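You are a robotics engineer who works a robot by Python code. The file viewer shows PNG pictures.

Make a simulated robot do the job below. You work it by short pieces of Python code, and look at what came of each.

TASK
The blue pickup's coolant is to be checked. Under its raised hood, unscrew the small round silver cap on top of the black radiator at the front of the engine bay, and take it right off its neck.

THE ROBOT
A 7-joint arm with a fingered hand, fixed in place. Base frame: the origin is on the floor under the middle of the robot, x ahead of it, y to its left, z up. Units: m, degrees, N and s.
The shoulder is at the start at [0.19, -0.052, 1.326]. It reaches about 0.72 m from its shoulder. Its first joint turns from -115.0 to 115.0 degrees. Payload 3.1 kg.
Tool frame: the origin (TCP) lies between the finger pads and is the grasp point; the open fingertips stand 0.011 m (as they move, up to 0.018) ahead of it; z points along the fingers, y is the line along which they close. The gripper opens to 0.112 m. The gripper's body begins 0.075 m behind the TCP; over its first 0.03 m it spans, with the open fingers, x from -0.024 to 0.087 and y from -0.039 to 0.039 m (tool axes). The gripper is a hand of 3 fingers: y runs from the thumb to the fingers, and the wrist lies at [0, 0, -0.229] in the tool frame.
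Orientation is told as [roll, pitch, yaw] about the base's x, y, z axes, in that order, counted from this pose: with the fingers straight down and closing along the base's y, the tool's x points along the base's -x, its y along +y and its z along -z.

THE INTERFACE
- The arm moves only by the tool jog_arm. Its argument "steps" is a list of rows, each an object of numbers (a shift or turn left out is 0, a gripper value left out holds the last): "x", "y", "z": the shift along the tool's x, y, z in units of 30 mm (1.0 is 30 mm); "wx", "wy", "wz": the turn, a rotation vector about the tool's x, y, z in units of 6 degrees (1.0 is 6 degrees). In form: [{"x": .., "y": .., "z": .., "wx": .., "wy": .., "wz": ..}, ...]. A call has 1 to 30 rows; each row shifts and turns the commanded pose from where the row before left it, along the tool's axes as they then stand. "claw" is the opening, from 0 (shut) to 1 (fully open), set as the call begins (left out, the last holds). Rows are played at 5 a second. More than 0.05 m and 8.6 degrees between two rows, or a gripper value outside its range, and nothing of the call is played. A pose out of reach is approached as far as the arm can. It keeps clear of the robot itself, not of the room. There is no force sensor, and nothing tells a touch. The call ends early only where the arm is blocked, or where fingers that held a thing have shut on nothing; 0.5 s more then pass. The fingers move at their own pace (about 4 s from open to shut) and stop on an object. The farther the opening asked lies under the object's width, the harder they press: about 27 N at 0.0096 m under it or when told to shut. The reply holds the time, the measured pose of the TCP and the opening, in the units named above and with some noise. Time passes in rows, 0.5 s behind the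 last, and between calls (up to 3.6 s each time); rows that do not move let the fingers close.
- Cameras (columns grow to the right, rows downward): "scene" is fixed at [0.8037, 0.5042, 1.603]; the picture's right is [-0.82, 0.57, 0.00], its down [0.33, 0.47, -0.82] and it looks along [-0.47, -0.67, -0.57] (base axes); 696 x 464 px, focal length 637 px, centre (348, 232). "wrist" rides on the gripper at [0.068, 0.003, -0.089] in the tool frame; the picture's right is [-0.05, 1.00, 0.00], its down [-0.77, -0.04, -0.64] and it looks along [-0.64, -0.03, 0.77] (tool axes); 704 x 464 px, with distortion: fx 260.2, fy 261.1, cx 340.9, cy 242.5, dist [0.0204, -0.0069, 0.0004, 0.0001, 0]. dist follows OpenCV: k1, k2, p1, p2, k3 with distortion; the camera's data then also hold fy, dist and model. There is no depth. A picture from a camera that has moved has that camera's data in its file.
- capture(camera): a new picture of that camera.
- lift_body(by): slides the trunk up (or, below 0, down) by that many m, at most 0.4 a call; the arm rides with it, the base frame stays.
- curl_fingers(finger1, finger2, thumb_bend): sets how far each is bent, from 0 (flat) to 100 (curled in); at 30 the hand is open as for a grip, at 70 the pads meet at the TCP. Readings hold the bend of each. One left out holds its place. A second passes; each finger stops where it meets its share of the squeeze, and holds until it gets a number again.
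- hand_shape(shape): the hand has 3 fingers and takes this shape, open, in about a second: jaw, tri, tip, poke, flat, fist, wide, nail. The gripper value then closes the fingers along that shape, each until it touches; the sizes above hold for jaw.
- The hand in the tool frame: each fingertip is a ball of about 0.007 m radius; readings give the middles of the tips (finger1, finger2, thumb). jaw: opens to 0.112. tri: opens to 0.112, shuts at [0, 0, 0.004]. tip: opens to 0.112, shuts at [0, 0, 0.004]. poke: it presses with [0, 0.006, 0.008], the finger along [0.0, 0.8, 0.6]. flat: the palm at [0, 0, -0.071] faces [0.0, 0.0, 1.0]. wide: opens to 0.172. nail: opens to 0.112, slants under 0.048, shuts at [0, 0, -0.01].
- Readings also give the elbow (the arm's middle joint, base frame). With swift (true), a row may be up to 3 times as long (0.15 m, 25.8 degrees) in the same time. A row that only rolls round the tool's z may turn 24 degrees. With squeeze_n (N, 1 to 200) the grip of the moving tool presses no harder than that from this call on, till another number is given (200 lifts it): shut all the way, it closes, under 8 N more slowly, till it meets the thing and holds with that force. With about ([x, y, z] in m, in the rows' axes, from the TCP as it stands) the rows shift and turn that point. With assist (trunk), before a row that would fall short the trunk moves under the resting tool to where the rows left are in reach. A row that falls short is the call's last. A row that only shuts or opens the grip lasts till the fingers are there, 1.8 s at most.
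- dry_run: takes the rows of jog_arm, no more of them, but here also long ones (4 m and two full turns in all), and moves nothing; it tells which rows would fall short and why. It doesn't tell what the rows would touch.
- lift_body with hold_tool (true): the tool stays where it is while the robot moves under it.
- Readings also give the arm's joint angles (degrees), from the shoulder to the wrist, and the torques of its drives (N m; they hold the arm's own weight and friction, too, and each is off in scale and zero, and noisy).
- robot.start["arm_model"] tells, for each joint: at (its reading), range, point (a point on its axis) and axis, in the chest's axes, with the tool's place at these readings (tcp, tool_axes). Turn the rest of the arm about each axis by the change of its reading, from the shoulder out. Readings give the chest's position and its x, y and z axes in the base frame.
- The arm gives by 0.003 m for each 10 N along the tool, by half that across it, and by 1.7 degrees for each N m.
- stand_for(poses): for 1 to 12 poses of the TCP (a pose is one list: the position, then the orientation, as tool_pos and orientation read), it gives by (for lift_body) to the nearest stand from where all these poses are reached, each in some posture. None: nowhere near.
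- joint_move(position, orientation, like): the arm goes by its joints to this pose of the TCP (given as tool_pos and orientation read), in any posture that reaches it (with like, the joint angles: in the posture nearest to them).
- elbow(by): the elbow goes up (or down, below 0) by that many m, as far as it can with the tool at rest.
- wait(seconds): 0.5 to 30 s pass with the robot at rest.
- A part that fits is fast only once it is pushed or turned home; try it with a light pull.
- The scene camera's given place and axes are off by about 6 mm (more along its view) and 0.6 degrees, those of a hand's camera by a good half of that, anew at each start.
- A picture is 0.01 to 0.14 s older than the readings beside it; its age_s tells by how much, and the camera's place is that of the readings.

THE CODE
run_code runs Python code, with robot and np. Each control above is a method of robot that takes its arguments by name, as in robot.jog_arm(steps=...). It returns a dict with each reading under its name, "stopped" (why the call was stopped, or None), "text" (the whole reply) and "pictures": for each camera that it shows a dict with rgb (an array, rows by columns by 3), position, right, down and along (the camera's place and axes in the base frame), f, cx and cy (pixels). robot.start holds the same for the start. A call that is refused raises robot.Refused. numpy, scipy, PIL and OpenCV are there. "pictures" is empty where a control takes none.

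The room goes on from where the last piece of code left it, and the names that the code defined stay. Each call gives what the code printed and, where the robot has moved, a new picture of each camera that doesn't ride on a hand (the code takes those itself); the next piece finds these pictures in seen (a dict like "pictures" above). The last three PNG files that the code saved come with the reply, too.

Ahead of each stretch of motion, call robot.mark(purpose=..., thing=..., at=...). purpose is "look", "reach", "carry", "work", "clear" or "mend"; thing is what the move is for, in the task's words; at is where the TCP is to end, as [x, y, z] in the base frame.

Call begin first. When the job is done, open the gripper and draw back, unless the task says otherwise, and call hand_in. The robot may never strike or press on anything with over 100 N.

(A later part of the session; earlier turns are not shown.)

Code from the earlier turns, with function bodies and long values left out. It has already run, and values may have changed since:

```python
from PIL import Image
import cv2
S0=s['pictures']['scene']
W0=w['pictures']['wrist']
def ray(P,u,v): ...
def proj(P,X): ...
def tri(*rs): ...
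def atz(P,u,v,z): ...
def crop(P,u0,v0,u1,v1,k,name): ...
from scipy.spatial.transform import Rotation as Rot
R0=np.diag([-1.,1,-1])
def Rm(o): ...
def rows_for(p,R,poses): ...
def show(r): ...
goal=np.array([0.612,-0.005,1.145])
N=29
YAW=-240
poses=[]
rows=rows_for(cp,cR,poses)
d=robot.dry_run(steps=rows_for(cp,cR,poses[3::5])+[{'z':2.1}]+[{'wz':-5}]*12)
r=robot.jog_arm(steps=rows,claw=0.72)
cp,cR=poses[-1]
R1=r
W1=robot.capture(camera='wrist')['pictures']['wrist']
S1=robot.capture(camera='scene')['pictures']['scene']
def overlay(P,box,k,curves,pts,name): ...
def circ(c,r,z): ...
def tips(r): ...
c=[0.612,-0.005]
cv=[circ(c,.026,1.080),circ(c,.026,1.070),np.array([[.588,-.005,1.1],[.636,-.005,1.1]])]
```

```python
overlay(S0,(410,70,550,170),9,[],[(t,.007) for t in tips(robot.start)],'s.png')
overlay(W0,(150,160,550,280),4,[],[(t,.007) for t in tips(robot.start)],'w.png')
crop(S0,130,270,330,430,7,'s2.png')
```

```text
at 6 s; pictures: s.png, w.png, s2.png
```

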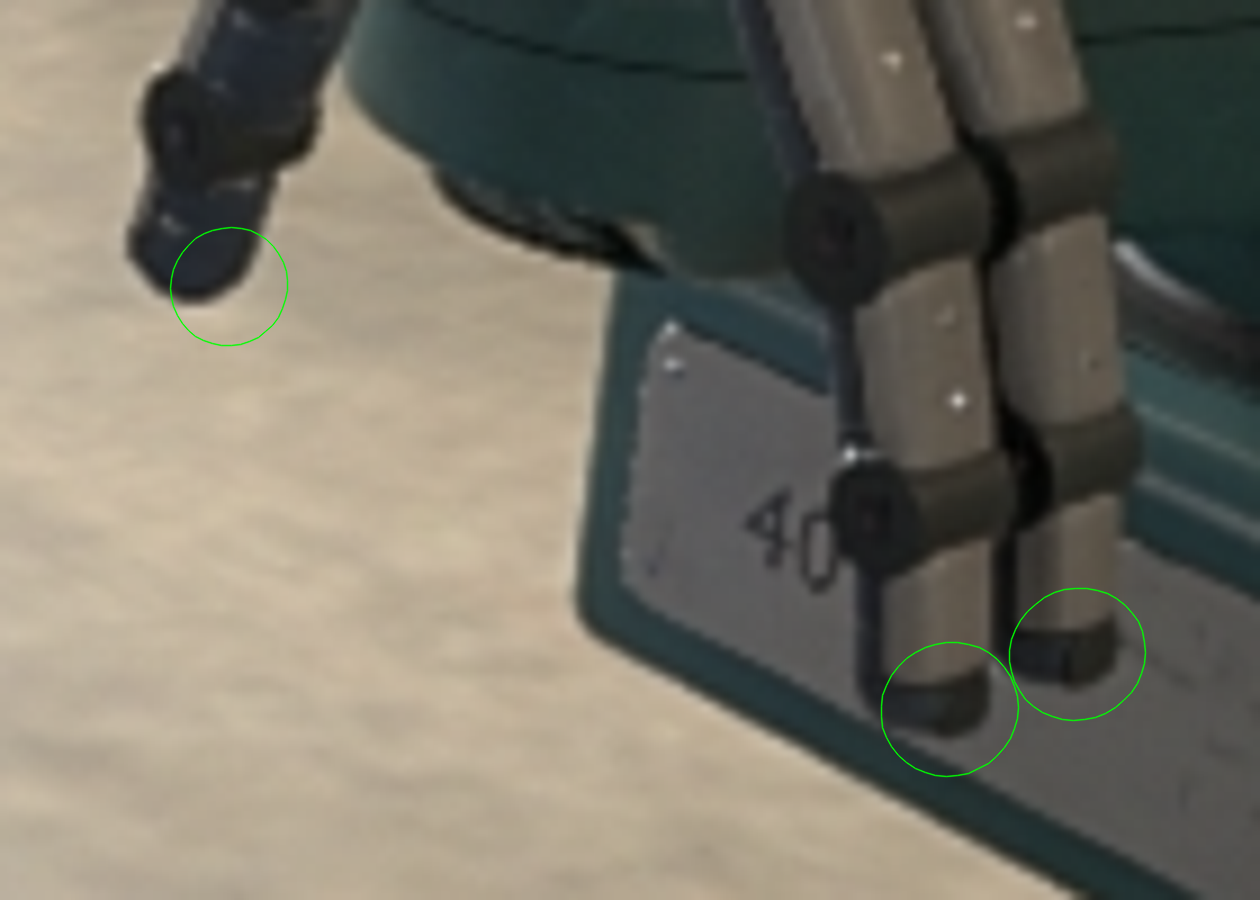

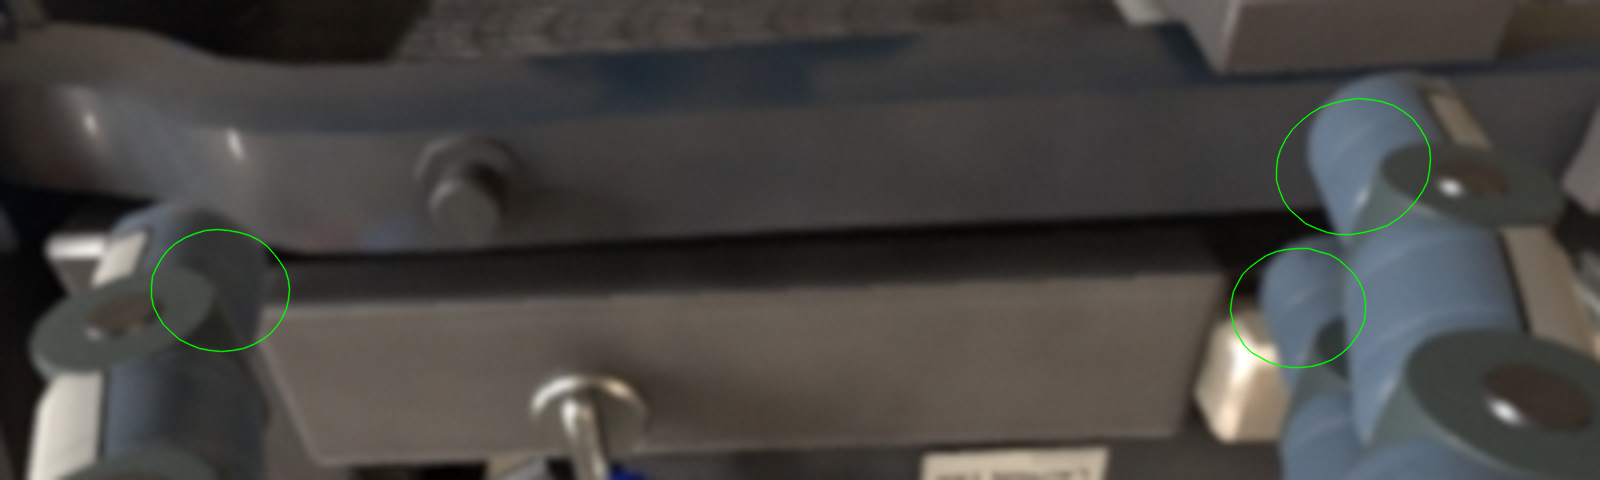

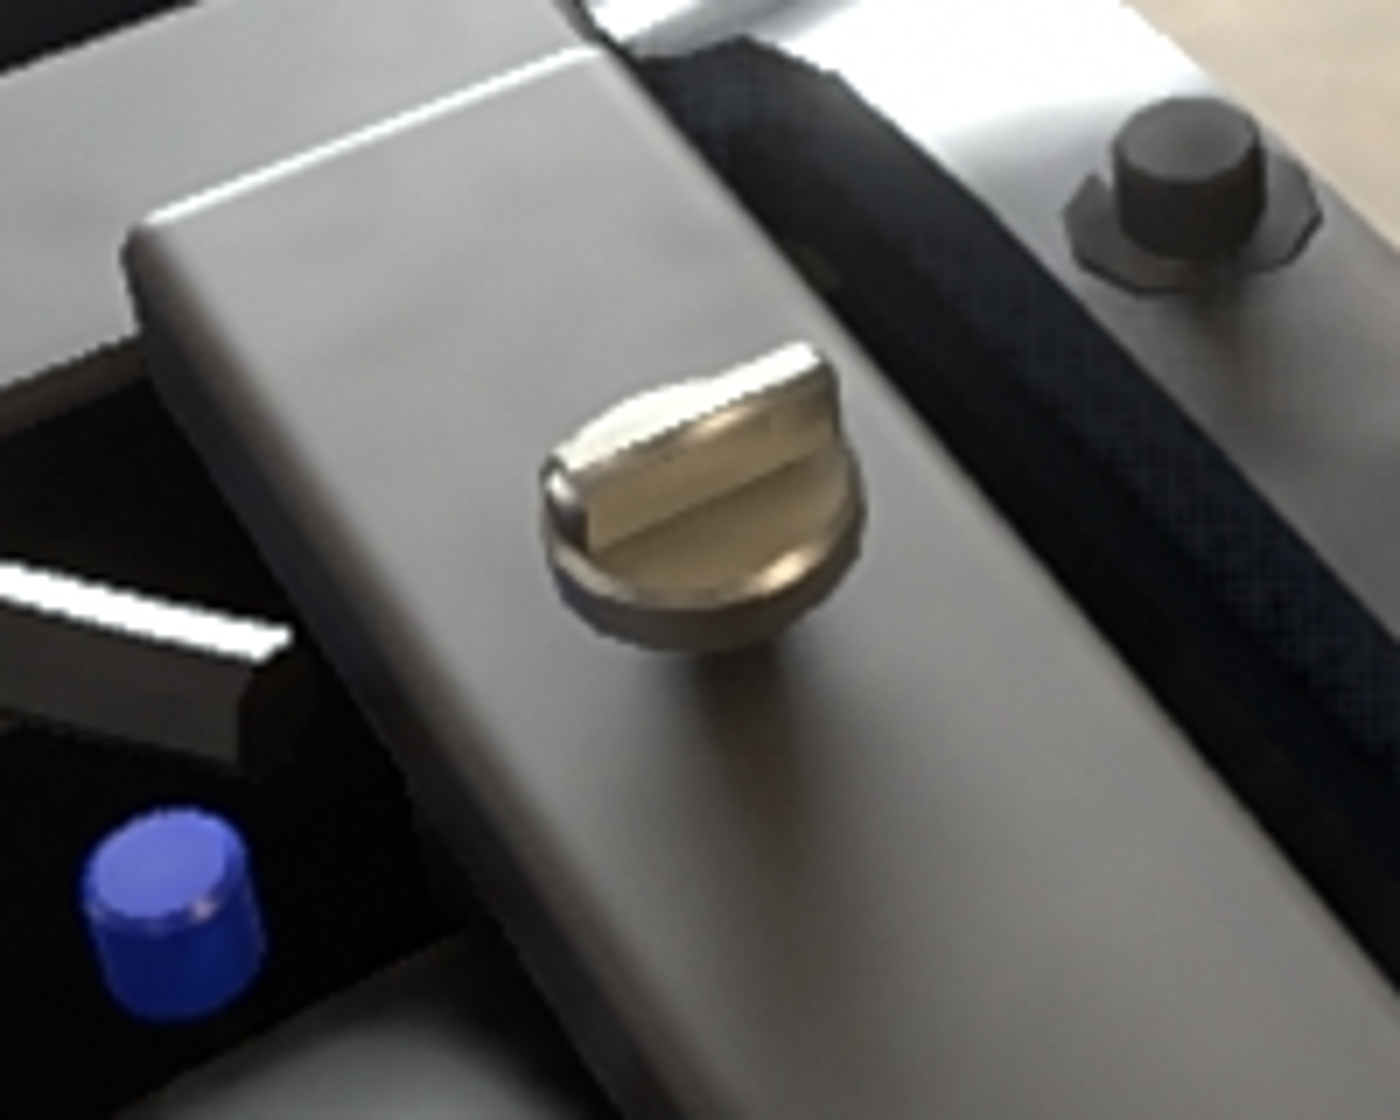

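```python
from scipy.optimize import least_squares
def px(o,k,u,v): return np.array([o[0]+u/k-.5,o[1]+v/k-.5])
def corr(P,e):
    B=np.stack([P['right'],P['down'],P['along']],1)
    Q=dict(P);B2=B@Rot.from_rotvec(e[3:],degrees=True).as_matrix()
    Q['position']=P['position']+B@e[:3];Q['right'],Q['down'],Q['along']=B2.T
    return Q
T0=tips(robot.start);T1=tips(R1)
known=[('S',T0[2],px((410,70),9,192,243),1.5),('S',T0[1],px((410,70),9,925,672),1.5),('S',T0[0],px((410,70),9,1055,622),1.5),
('S',T1[2],px((170,250),8,188,628),1.2),('S',T1[0],px((170,250),8,535,195),1.5),('S',T1[1],px((170,250),8,648,225),1.2),
('W1',T1[2],px((200,110),5,172,578),3),('W1',T1[0],px((200,110),5,1288,438),3),('W1',T1[1],px((200,110),5,1240,630),3)]
obs={0:[('S',px((170,250),8,325,692),.7),('W1',px((285,120),10,185,600),.8),('W0',px((250,185),10,480,960),1)],
1:[('S',px((170,250),8,605,562),.7),('W1',px((285,120),10,877,895),.8),('W0',px((250,185),10,440,790),1.5)],
2:[('S',px((130,270),7,160,862),.7),('W1',px((0,0),2,384,181),1),('W0',px((250,185),10,560,1040),1)],
3:[('S',px((130,270),7,1186,140),.7),('W0',px((250,185),10,160,275),1)],
4:[('S',px((130,270),7,150,222),1.5),('W0',px((190,170),5,203,526),1)],
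5:[('S',px((130,270),7,597,55),1.5),('W0',px((190,170),5,118,345),2)]}
def res(x):
    C={'S':corr(S0,x[:6]),'W0':corr(W0,x[6:12]),'W1':corr(W1,x[6:12])}
    X=x[12:].reshape(-1,3);r=[]
    r+=list(x[:6]/[.004,.004,.007,.4,.4,.4])+list(x[6:12]/[.002,.002,.004,.25,.25,.25])
    for c,Y,uv,s in known: r+=list((proj(C[c],Y)[0]-uv)/s)
    for i,o in obs.items():
        for c,uv,s in o: r+=list((proj(C[c],X[i])[0]-uv)/s)
    return np.array(r)
x0=np.r_[np.zeros(12),.634,-.004,1.1,.59,-.004,1.1,.708,-.003,1.05,.5,-.035,1.078,.657,-.147,1.056,.568,-.147,1.056]
f=least_squares(res,x0,x_scale='jac');E=f.x
np.set_printoptions(precision=4,suppress=True)
print(E[:12],'\n',E[12:].reshape(-1,3),'\n',np.sqrt(np.diag(np.linalg.inv(f.jac.T@f.jac)))[12:].reshape(-1,3),np.round(f.fun,1))
m=E[12:18].reshape(2,3).mean(0);print(m)
cv=[circ(m,.0255,m[2]-.019),circ(m,.0255,m[2]-.028),E[12:18].reshape(2,3)]
overlay(corr(W1,E[6:12]),(285,120,395,230),9,cv,[],'w.png')
overlay(corr(S1,E[:6]),(170,250,290,380),8,cv,[(t,.007) for t in tips(R1)],'s.png')
```

```text
[ 0.0022  0.0011  0.0084 -0.0462  0.1782  0.3106 -0.      0.0015  0.0006
 -0.0907  0.101   0.0105] 
 [[ 0.6315  0.0001  1.104 ]
 [ 0.5886 -0.0009  1.1039]
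 [ 0.7051 -0.0004  1.0607]
 [ 0.4993 -0.0319  1.0833]
 [ 0.6523 -0.1415  1.0635]
 [ 0.5638 -0.144   1.0592]] 
 [[0.0007 0.0007 0.0012]
 [0.0007 0.0007 0.0011]
 [0.0009 0.0008 0.0014]
 [0.001  0.0016 0.0018]
 [0.0018 0.0026 0.0028]
 [0.002  0.0038 0.0038]] [ 0.6  0.3  1.2 -0.1  0.4  0.8 -0.   0.8  0.1 -0.4  0.4  0.   0.2  0.8
  0.   0.3 -0.  -0.2  0.2 -0.2 -1.  -0.5  0.4  0.   0.   0.4 -0.3 -0.1
 -0.1  0.4  0.2 -0.2 -0.1 -0.1  0.3  0.1 -0.3  0.2  0.1  0.1 -0.1 -0.2
  0.2  0.1  0.  -0.1  0.   0.5  0.   0.  -0.   0.  -0.1 -0.1  0.1 -0.1
 -0.1 -0.2  0.3 -0.3]
[ 0.61   -0.0004  1.104 ]
at 6 s; pictures: w.png, s.png
```

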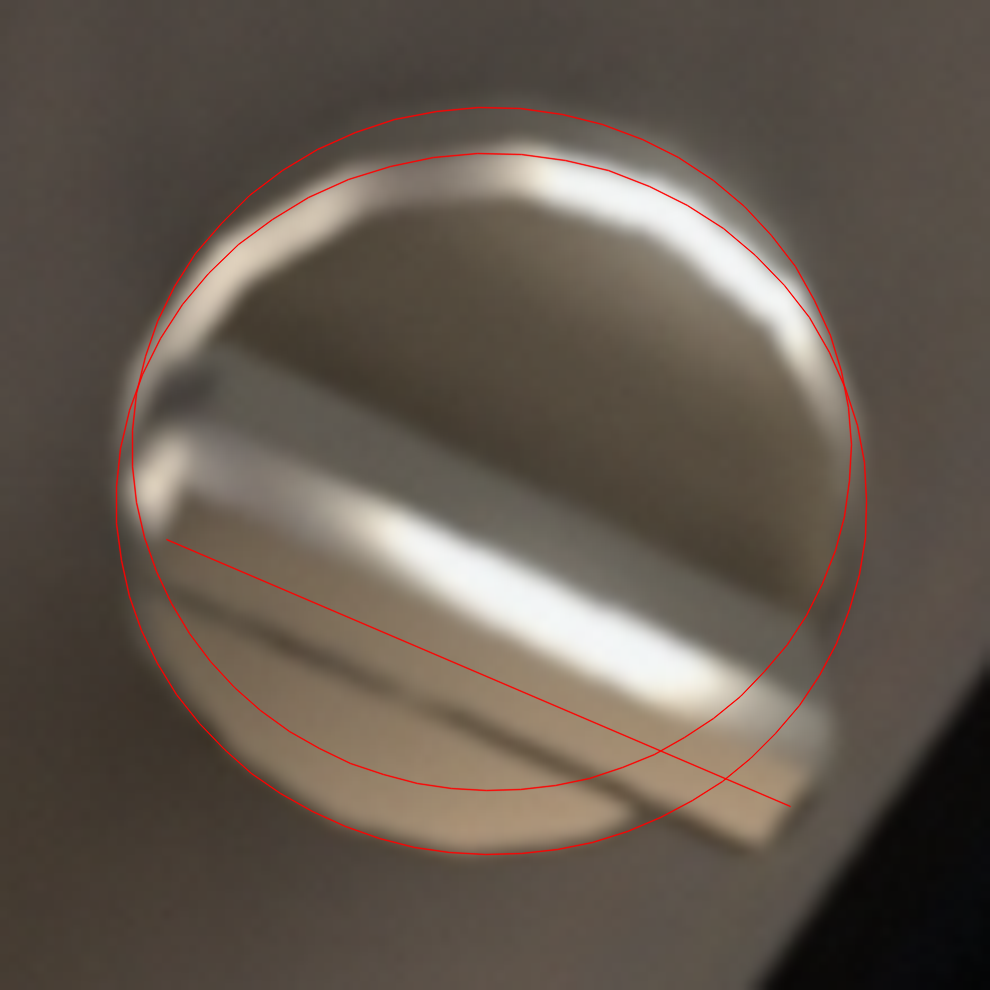

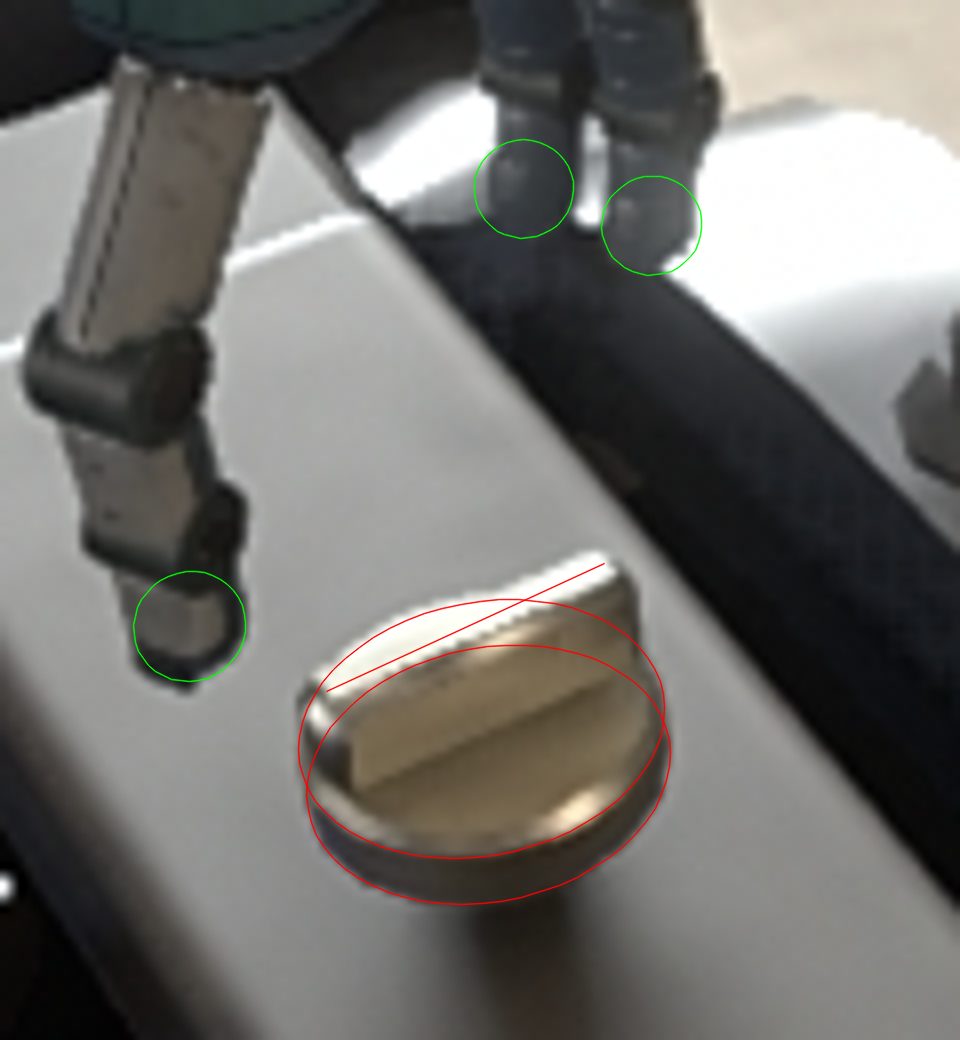

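```python
ps=[robot.capture(camera='wrist') for i in range(6)]
print(ps[0].keys())
for p in ps: print(p['pictures']['wrist']['position'],p['pictures']['wrist']['along'])
print(np.mean([p['pictures']['wrist']['position'] for p in ps],0)-cR@np.array([.068,.003,-.089]))
print(robot.start['pictures'].keys())
```

```text
dict_keys(['stopped', 'text', 'taken', 'pictures'])
[ 0.6434 -0.0662  1.2325] [-0.2925  0.5645 -0.7719]
[ 0.6434 -0.0662  1.2325] [-0.2925  0.5645 -0.7719]
[ 0.6434 -0.0662  1.2325] [-0.2925  0.5645 -0.7719]
[ 0.6434 -0.0662  1.2325] [-0.2925  0.5645 -0.7719]
[ 0.6434 -0.0662  1.2325] [-0.2925  0.5645 -0.7719]
[ 0.6434 -0.0662  1.2325] [-0.2925  0.5645 -0.7719]
[ 0.612  -0.0058  1.1435]
dict_keys(['scene', 'wrist'])
at 6 s; pictures: none, as the robot has not moved
```

```python
cp=np.array([0.6121,-0.0063,1.1442]);cyaw=-240.
def go(wps,**kw):
    global cp,cR,cyaw
    poses=[(np.array(p,float),Rm([0,0,y])) for p,y in wps]
    r=robot.jog_arm(steps=rows_for(cp,cR,poses),**kw)
    cp,cR=poses[-1];cyaw=wps[-1][1];show(r);return r
def look(box=(160,250,320,400),k=7):
    W=robot.capture(camera='wrist')['pictures']['wrist'];S=robot.capture(camera='scene')['pictures']['scene']
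    W=corr(W,E[6:12]);S=corr(S,E[:6])
    crop(W,220,130,470,330,5,'w.png');crop(S,*box,k,'s.png');return W,S
G=np.array([0.610,-0.0004,1.084])
wps=[]
for t in (.15,.35,.55,.75,.9,1):
    a=min(1,t*1.8);wps.append((cp+(G-cp)*[a,a,t],-240-15*t))
robot.mark(purpose='reach',thing='silver radiator cap',at=G.tolist())
R2=go(wps)
W2,S2=look()
overlay(W2,(220,130,470,330),5,cv,[(t,.007) for t in tips(R2)],'w.png')
```

```text
stopped None
clock 8.5
tool_pos [0.6086, -0.0012, 1.0862]
orientation [-0.1, 0.1, 105.1]
gripper_width 0.0782
bend [42.0, 42.0, 43.0]
fingertips [[0.0106, 0.0466, 0.0041], [-0.0101, 0.0476, 0.0045], [0.0005, -0.0468, 0.0041]]
joint angles [-0.7, 1.2, 57.2, 75.5, -0.2, 47.1, 164.5]
joint torques [0.03, 0.17, -9.54, -2.34, -0.02, -0.03, -0.04]
chest position [0.0036, 0.0011, 1.3458]
at 8 s; pictures: scene, s.png, w.png
```

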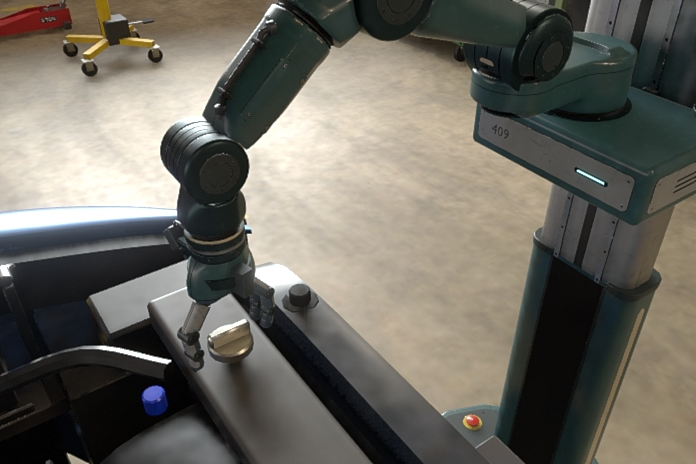

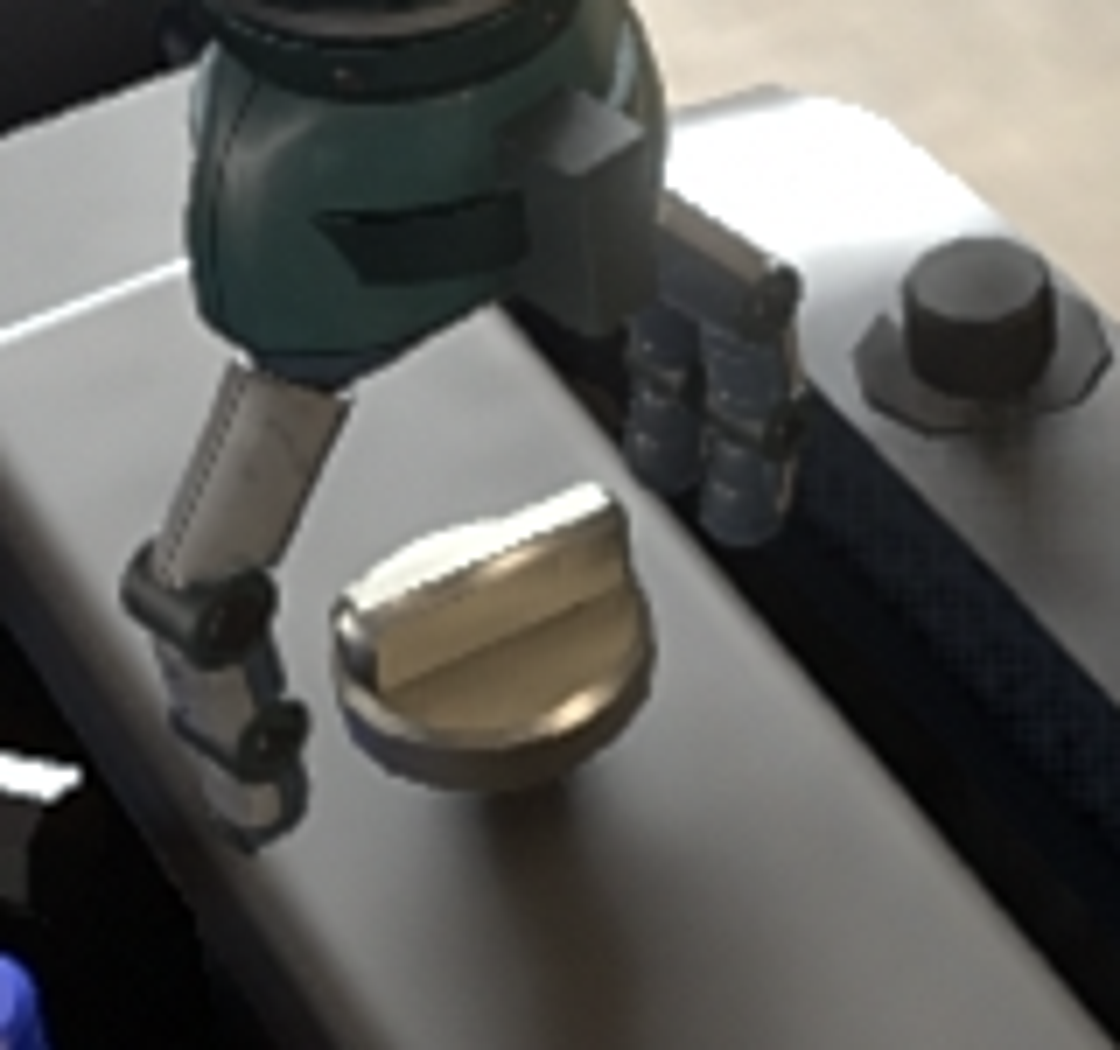

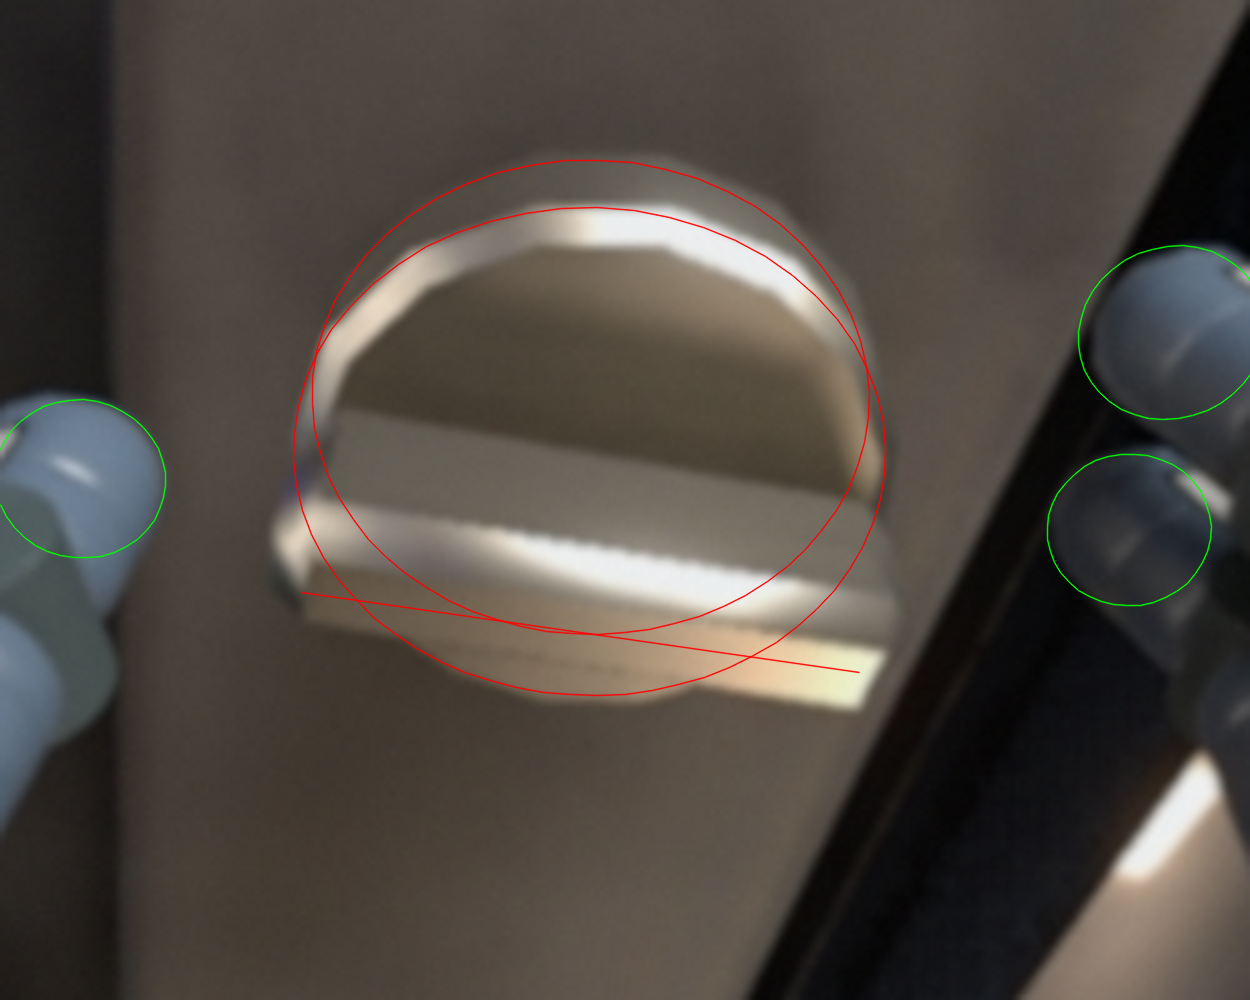

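```python
Wr=robot.capture(camera='wrist')['pictures']['wrist']
Ws=robot.start['pictures']['wrist']
print(Ws['position'],W0['position'])
for P,r in ((Ws,robot.start),(W0,robot.start),(W1,R1),(Wr,R2)):
    R=Rm(r['orientation']);print(R.T@(P['position']-r['tool_pos']), P['position']-R@[.068,.003,-.089])
overlay(S2,(170,280,290,380),9,cv,[(t,.007) for t in tips(R2)],'s.png')
```

```text
[0.2862 0.0927 1.4178] [0.2862 0.0927 1.4178]
[ 0.0695  0.0031 -0.0905] [0.3542 0.0895 1.3288]
[ 0.0695  0.0031 -0.0905] [0.3542 0.0895 1.3288]
[ 0.0671  0.003  -0.0876] [ 0.6118 -0.0061  1.1434]
[ 0.0675  0.0028 -0.0902] [ 0.6087 -0.0007  1.0874]
at 8 s; pictures: s.png
```

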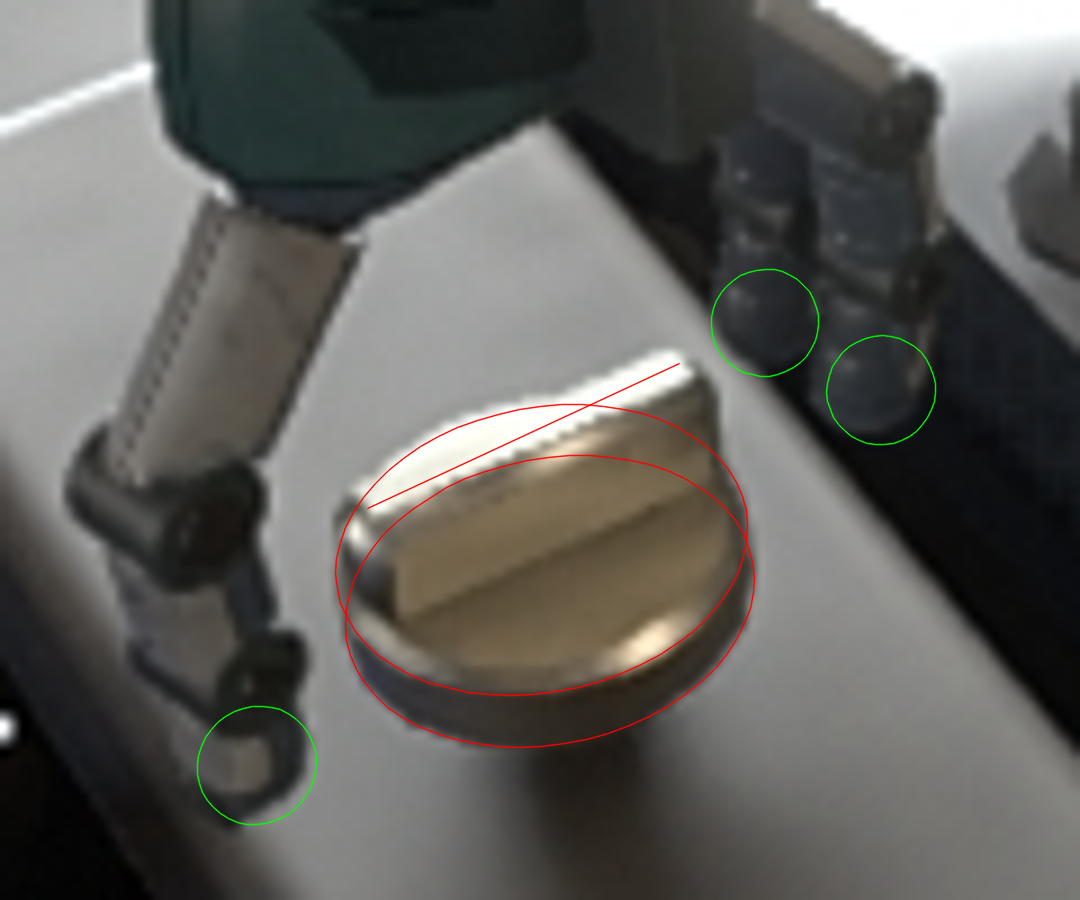

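```python
cp=np.array([0.6092,-0.0007,1.0862])
R3=go([(G,cyaw)]*7,claw=0)
W3,S3=look()
```

```text
stopped None
clock 10.4
tool_pos [0.6088, -0.0013, 1.084]
orientation [0.0, 0.1, 105.1]
gripper_width 0.0457
bend [55.0, 54.0, 53.0]
fingertips [[0.009, 0.0282, 0.0048], [-0.0098, 0.0286, 0.0043], [0.0002, -0.032, 0.0044]]
joint angles [-0.7, 1.2, 57.9, 74.9, -0.2, 47.0, 164.6]
joint torques [-0.27, -0.08, -9.63, -2.54, -0.01, -0.16, -0.01]
chest position [0.0036, 0.0011, 1.3458]
at 10 s; pictures: scene, w.png, s.png
```

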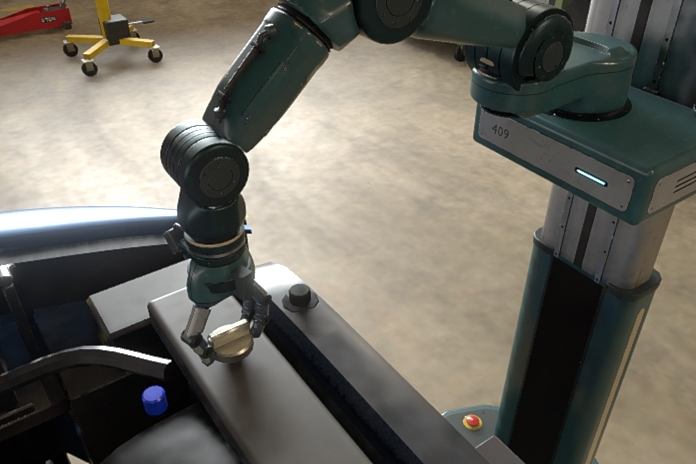

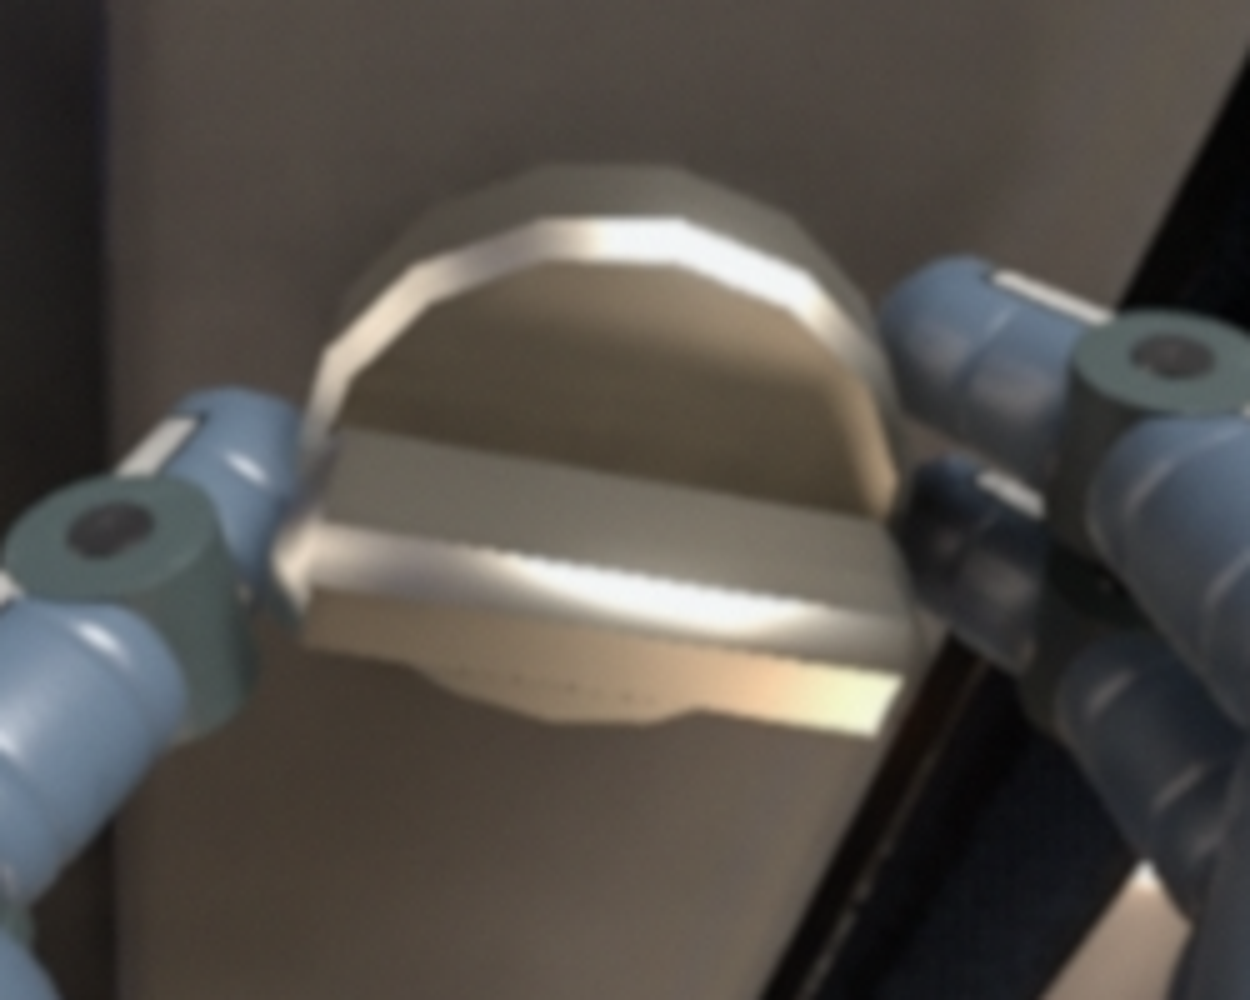

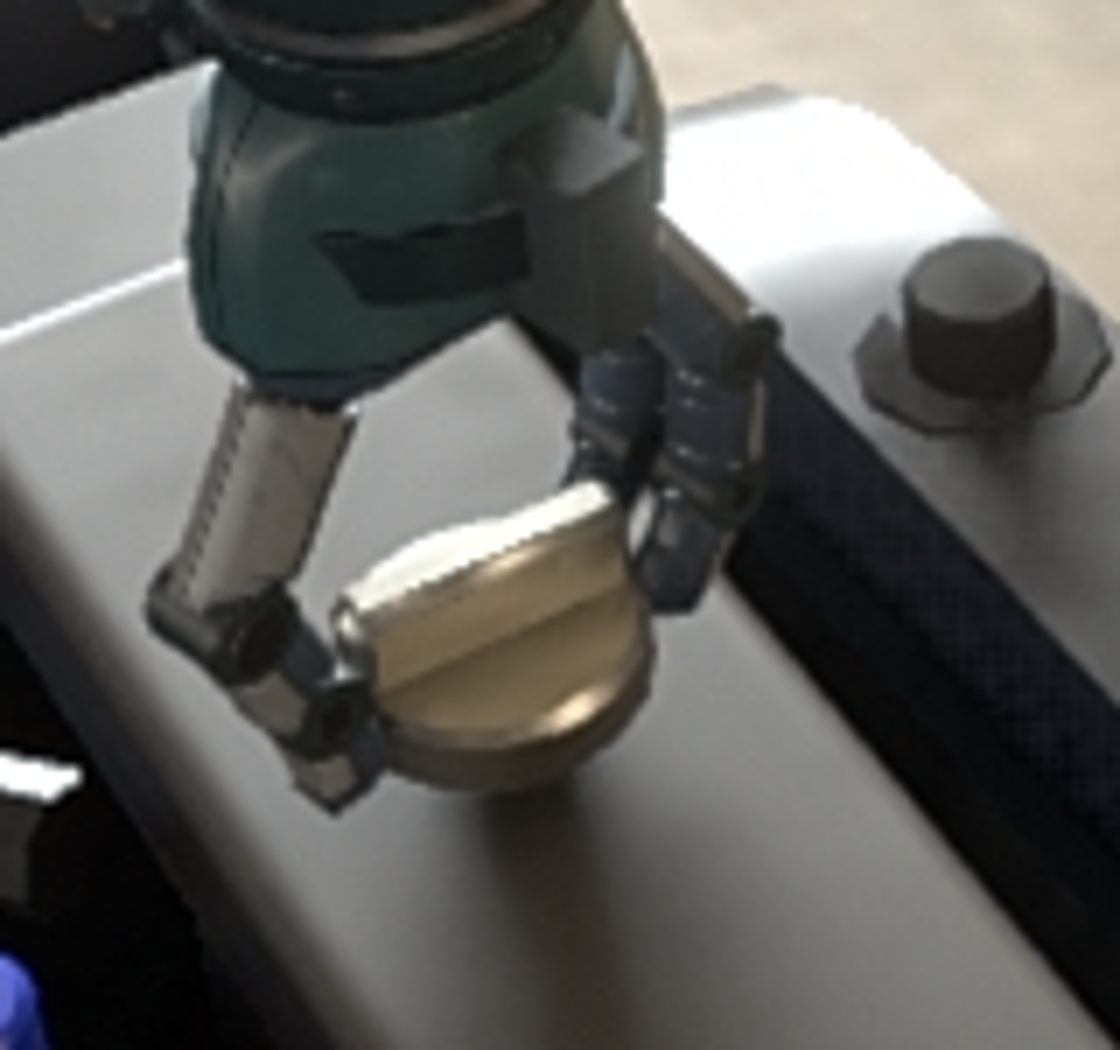

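```python
robot.mark(purpose='work',thing='silver radiator cap',at=G.tolist())
AB=[0,-0.0008,0]
R4=robot.jog_arm(steps=[{'wz':-w} for w in (.5,1,1.5,2,2,2,2,2,2)],about=AB);show(R4)
W4,S4=look()
```

```text
stopped None
clock 12.6
tool_pos [0.6115, -0.0007, 1.0841]
orientation [0.1, 0.1, -164.9]
gripper_width 0.0435
bend [56.0, 56.0, 53.0]
fingertips [[0.01, 0.0265, 0.004], [-0.0103, 0.0279, 0.0045], [0.0003, -0.031, 0.0031]]
joint angles [11.9, -15.7, 58.7, 72.7, -0.2, 48.3, 78.7]
joint torques [0.81, 0.77, -8.97, -2.21, -0.58, 0.49, -0.07]
chest position [0.0031, 0.0006, 1.3446]
at 13 s; pictures: scene, w.png, s.png
```

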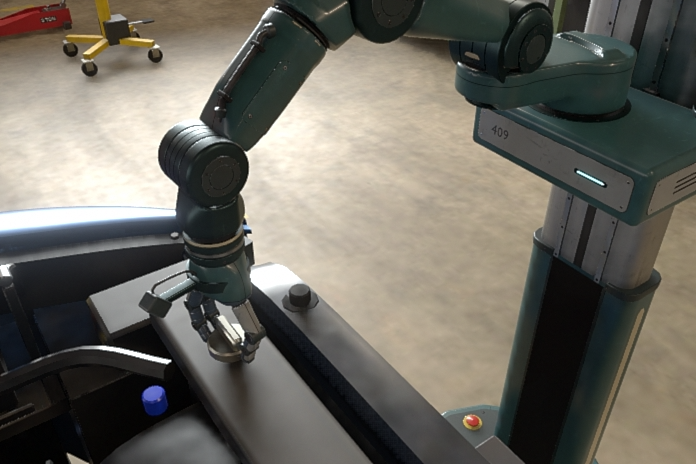

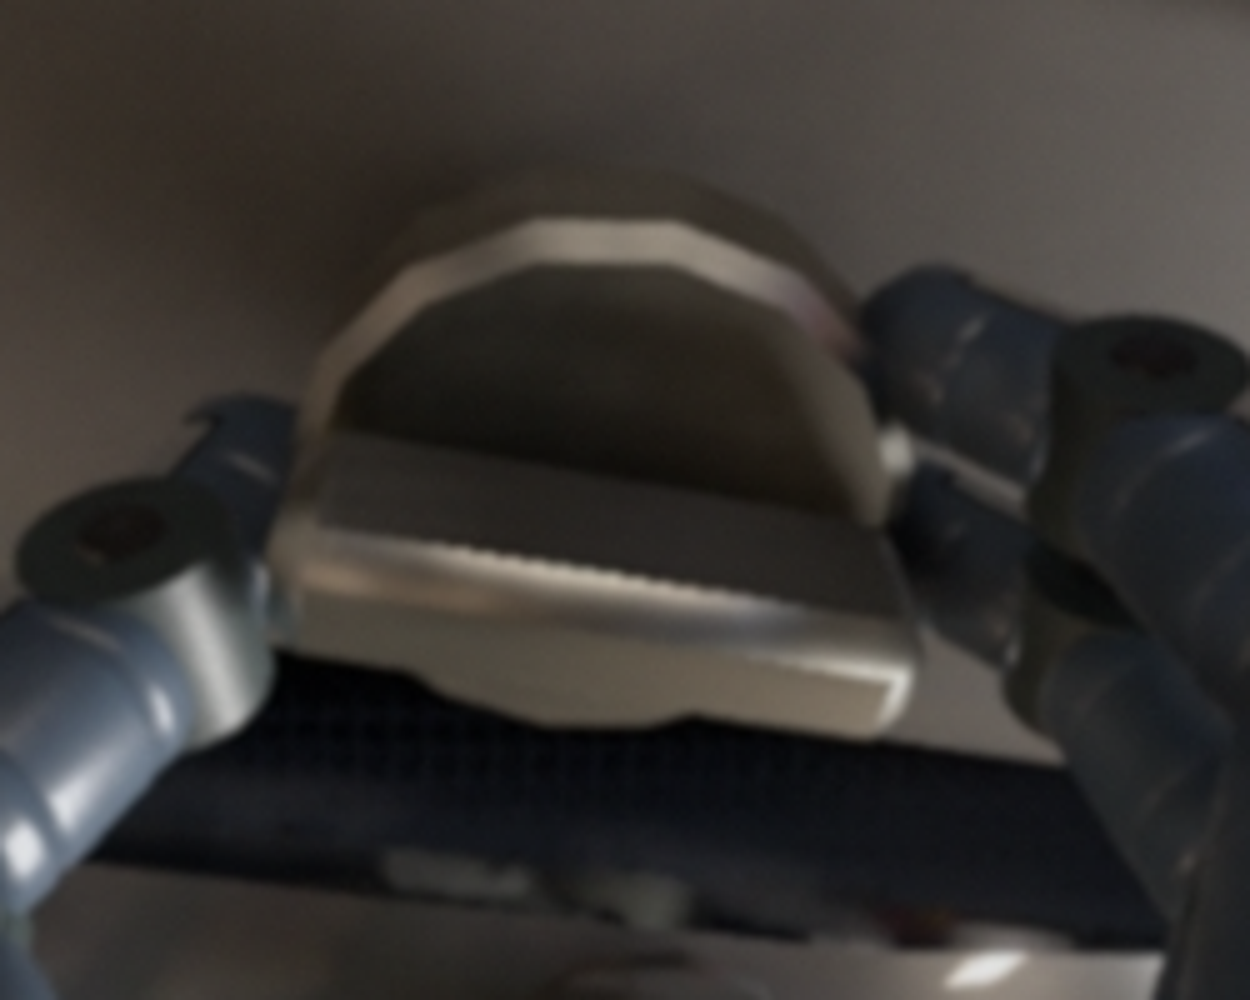

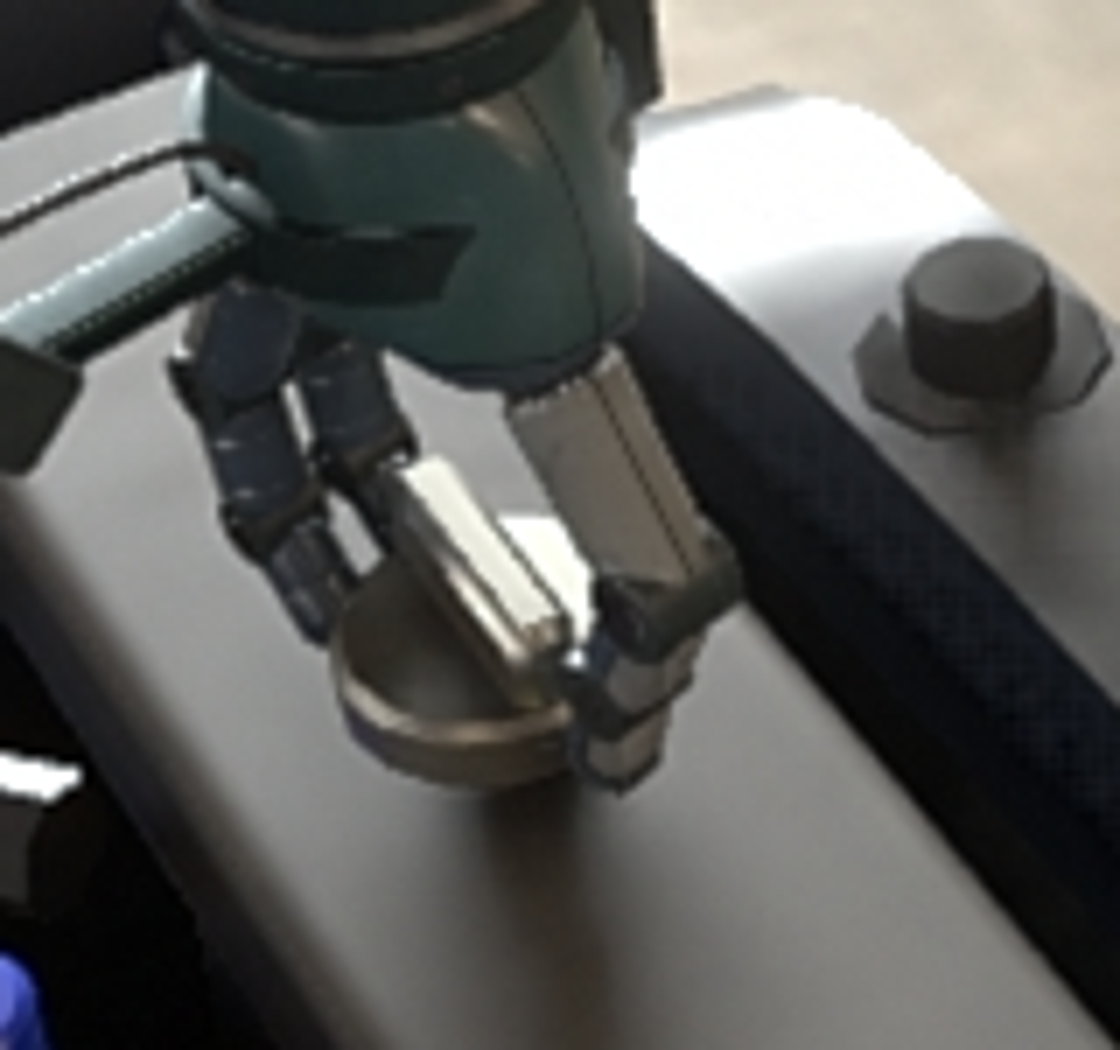

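```python
R5=robot.jog_arm(steps=[{'wz':-1.4,'z':-0.0022/29/0.03}]*29,about=[0,-0.0005,0]);show(R5)
W5,S5=look()
```

```text
stopped None
clock 18.7
tool_pos [0.6104, -0.001, 1.0882]
orientation [0.2, 0.1, 78.7]
gripper_width 0.0432
bend [56.0, 55.0, 53.0]
fingertips [[0.01, 0.0265, 0.004], [-0.0104, 0.0282, 0.0039], [0.0002, -0.0293, 0.0025]]
joint angles [30.6, -39.7, 64.1, 60.4, 0.1, 55.6, -159.6]
joint torques [-0.6, 0.38, -9.76, -3.02, 0.02, 0.1, -0.02]
chest position [0.0026, 0.0007, 1.3459]
at 19 s; pictures: scene, w.png, s.png
```

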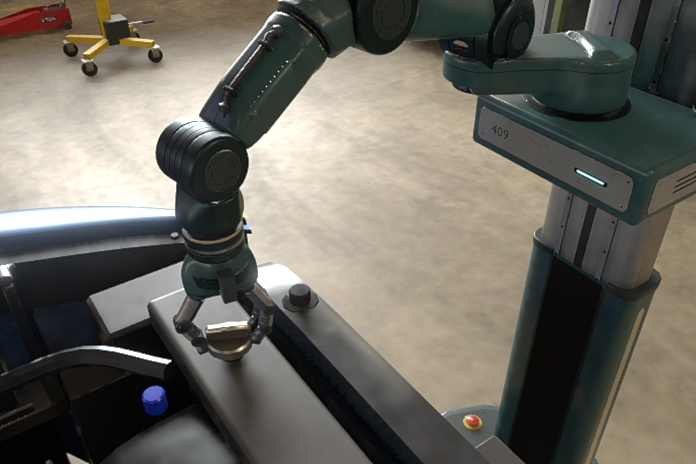

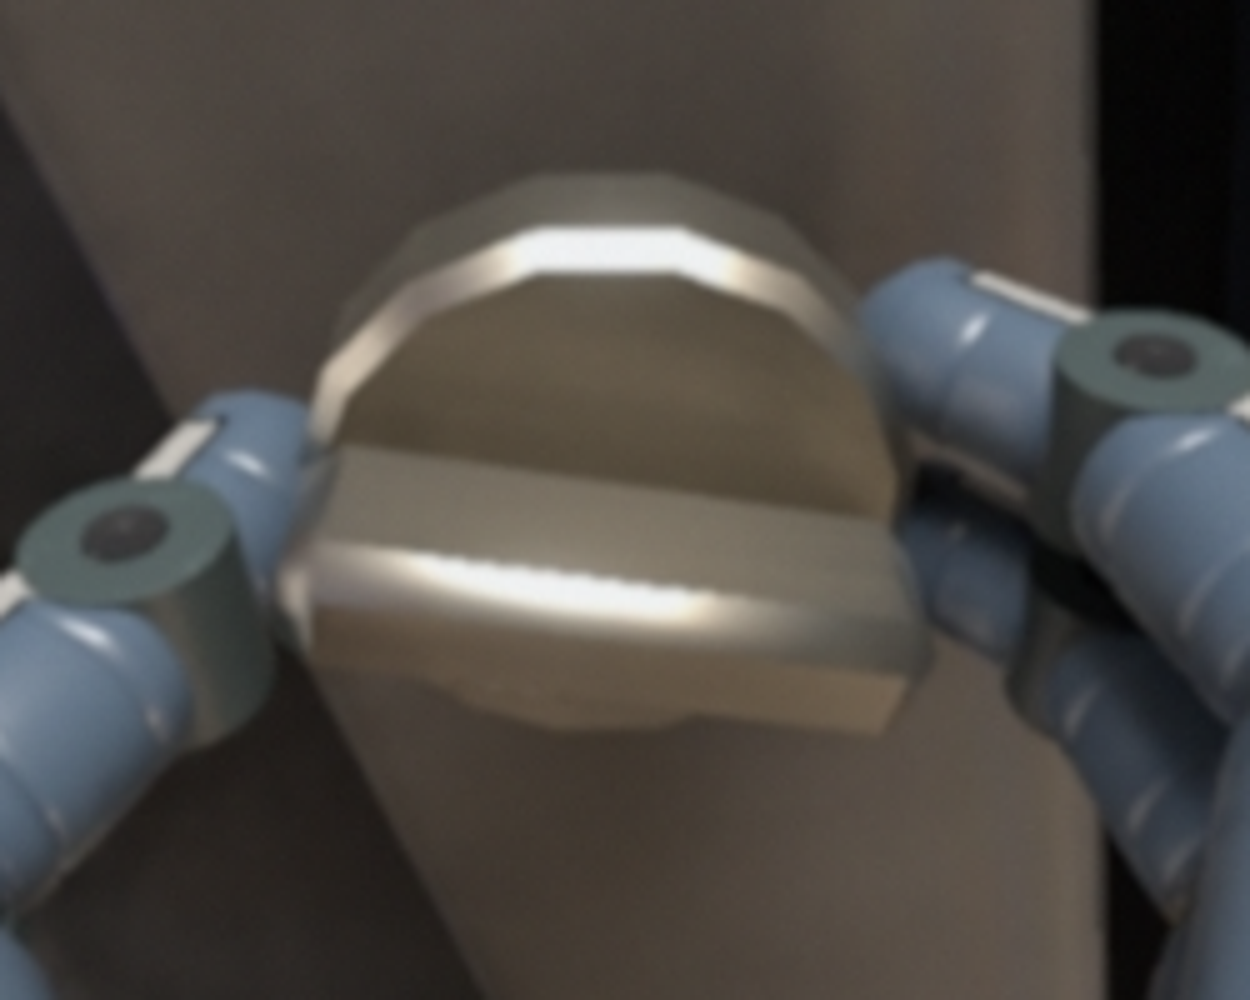

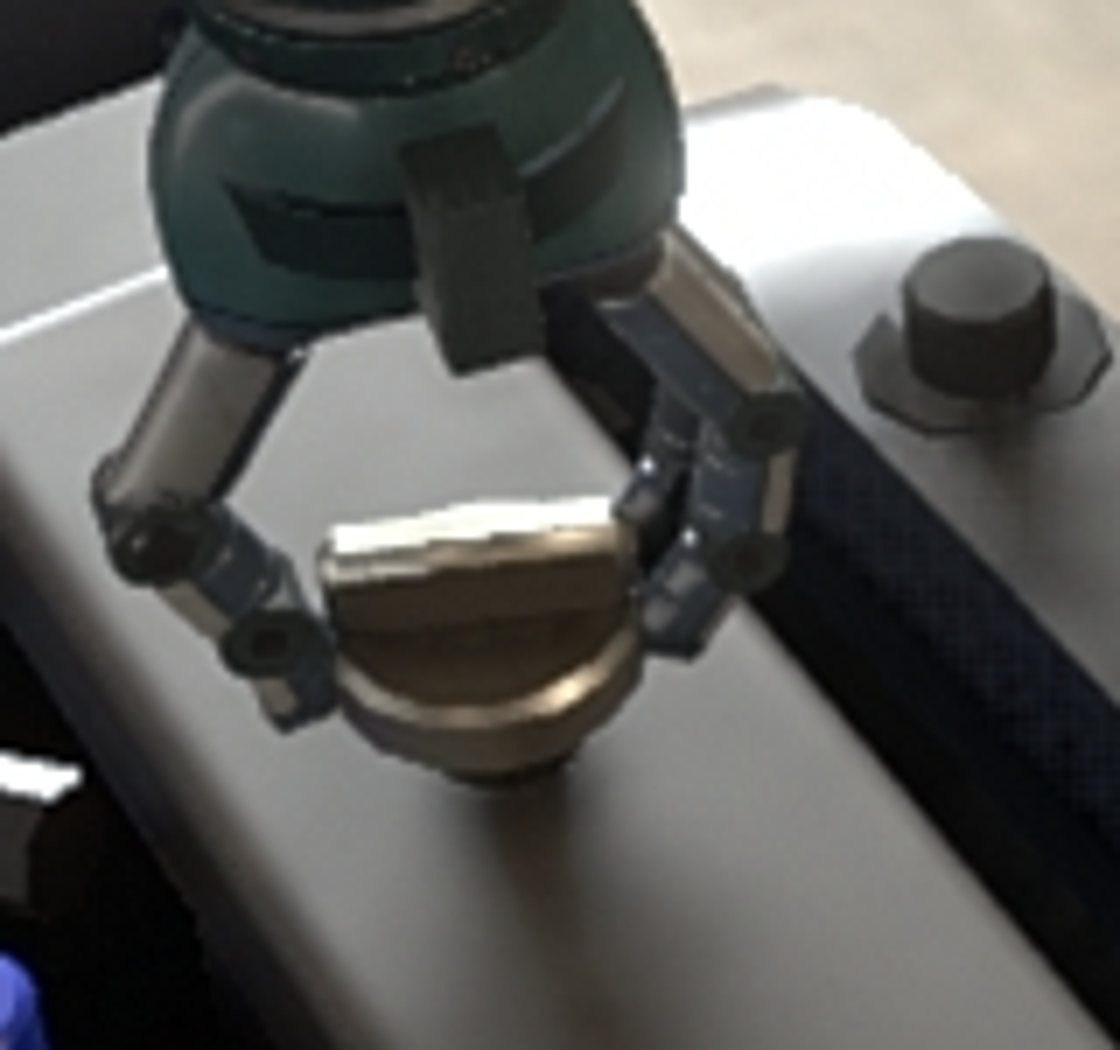

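```python
robot.mark(purpose='work',thing='silver radiator cap',at=[0.6105,-0.001,1.0925])
R6=robot.jog_arm(steps=[{'z':-0.005/3/0.03}]*3);show(R6)
W6,S6=look()
```

```text
stopped None
clock 19.6
tool_pos [0.6101, -0.0017, 1.0911]
orientation [0.2, -0.1, 78.6]
gripper_width 0.0432
bend [56.0, 55.0, 53.0]
fingertips [[0.01, 0.0265, 0.004], [-0.0104, 0.0282, 0.0039], [0.0002, -0.0293, 0.0025]]
joint angles [30.5, -39.6, 63.5, 60.4, 0.1, 56.1, -159.5]
joint torques [-0.53, 0.28, -9.71, -3.06, 0.0, 0.05, -0.03]
chest position [0.0026, 0.0007, 1.3459]
at 20 s; pictures: scene, w.png, s.png
```

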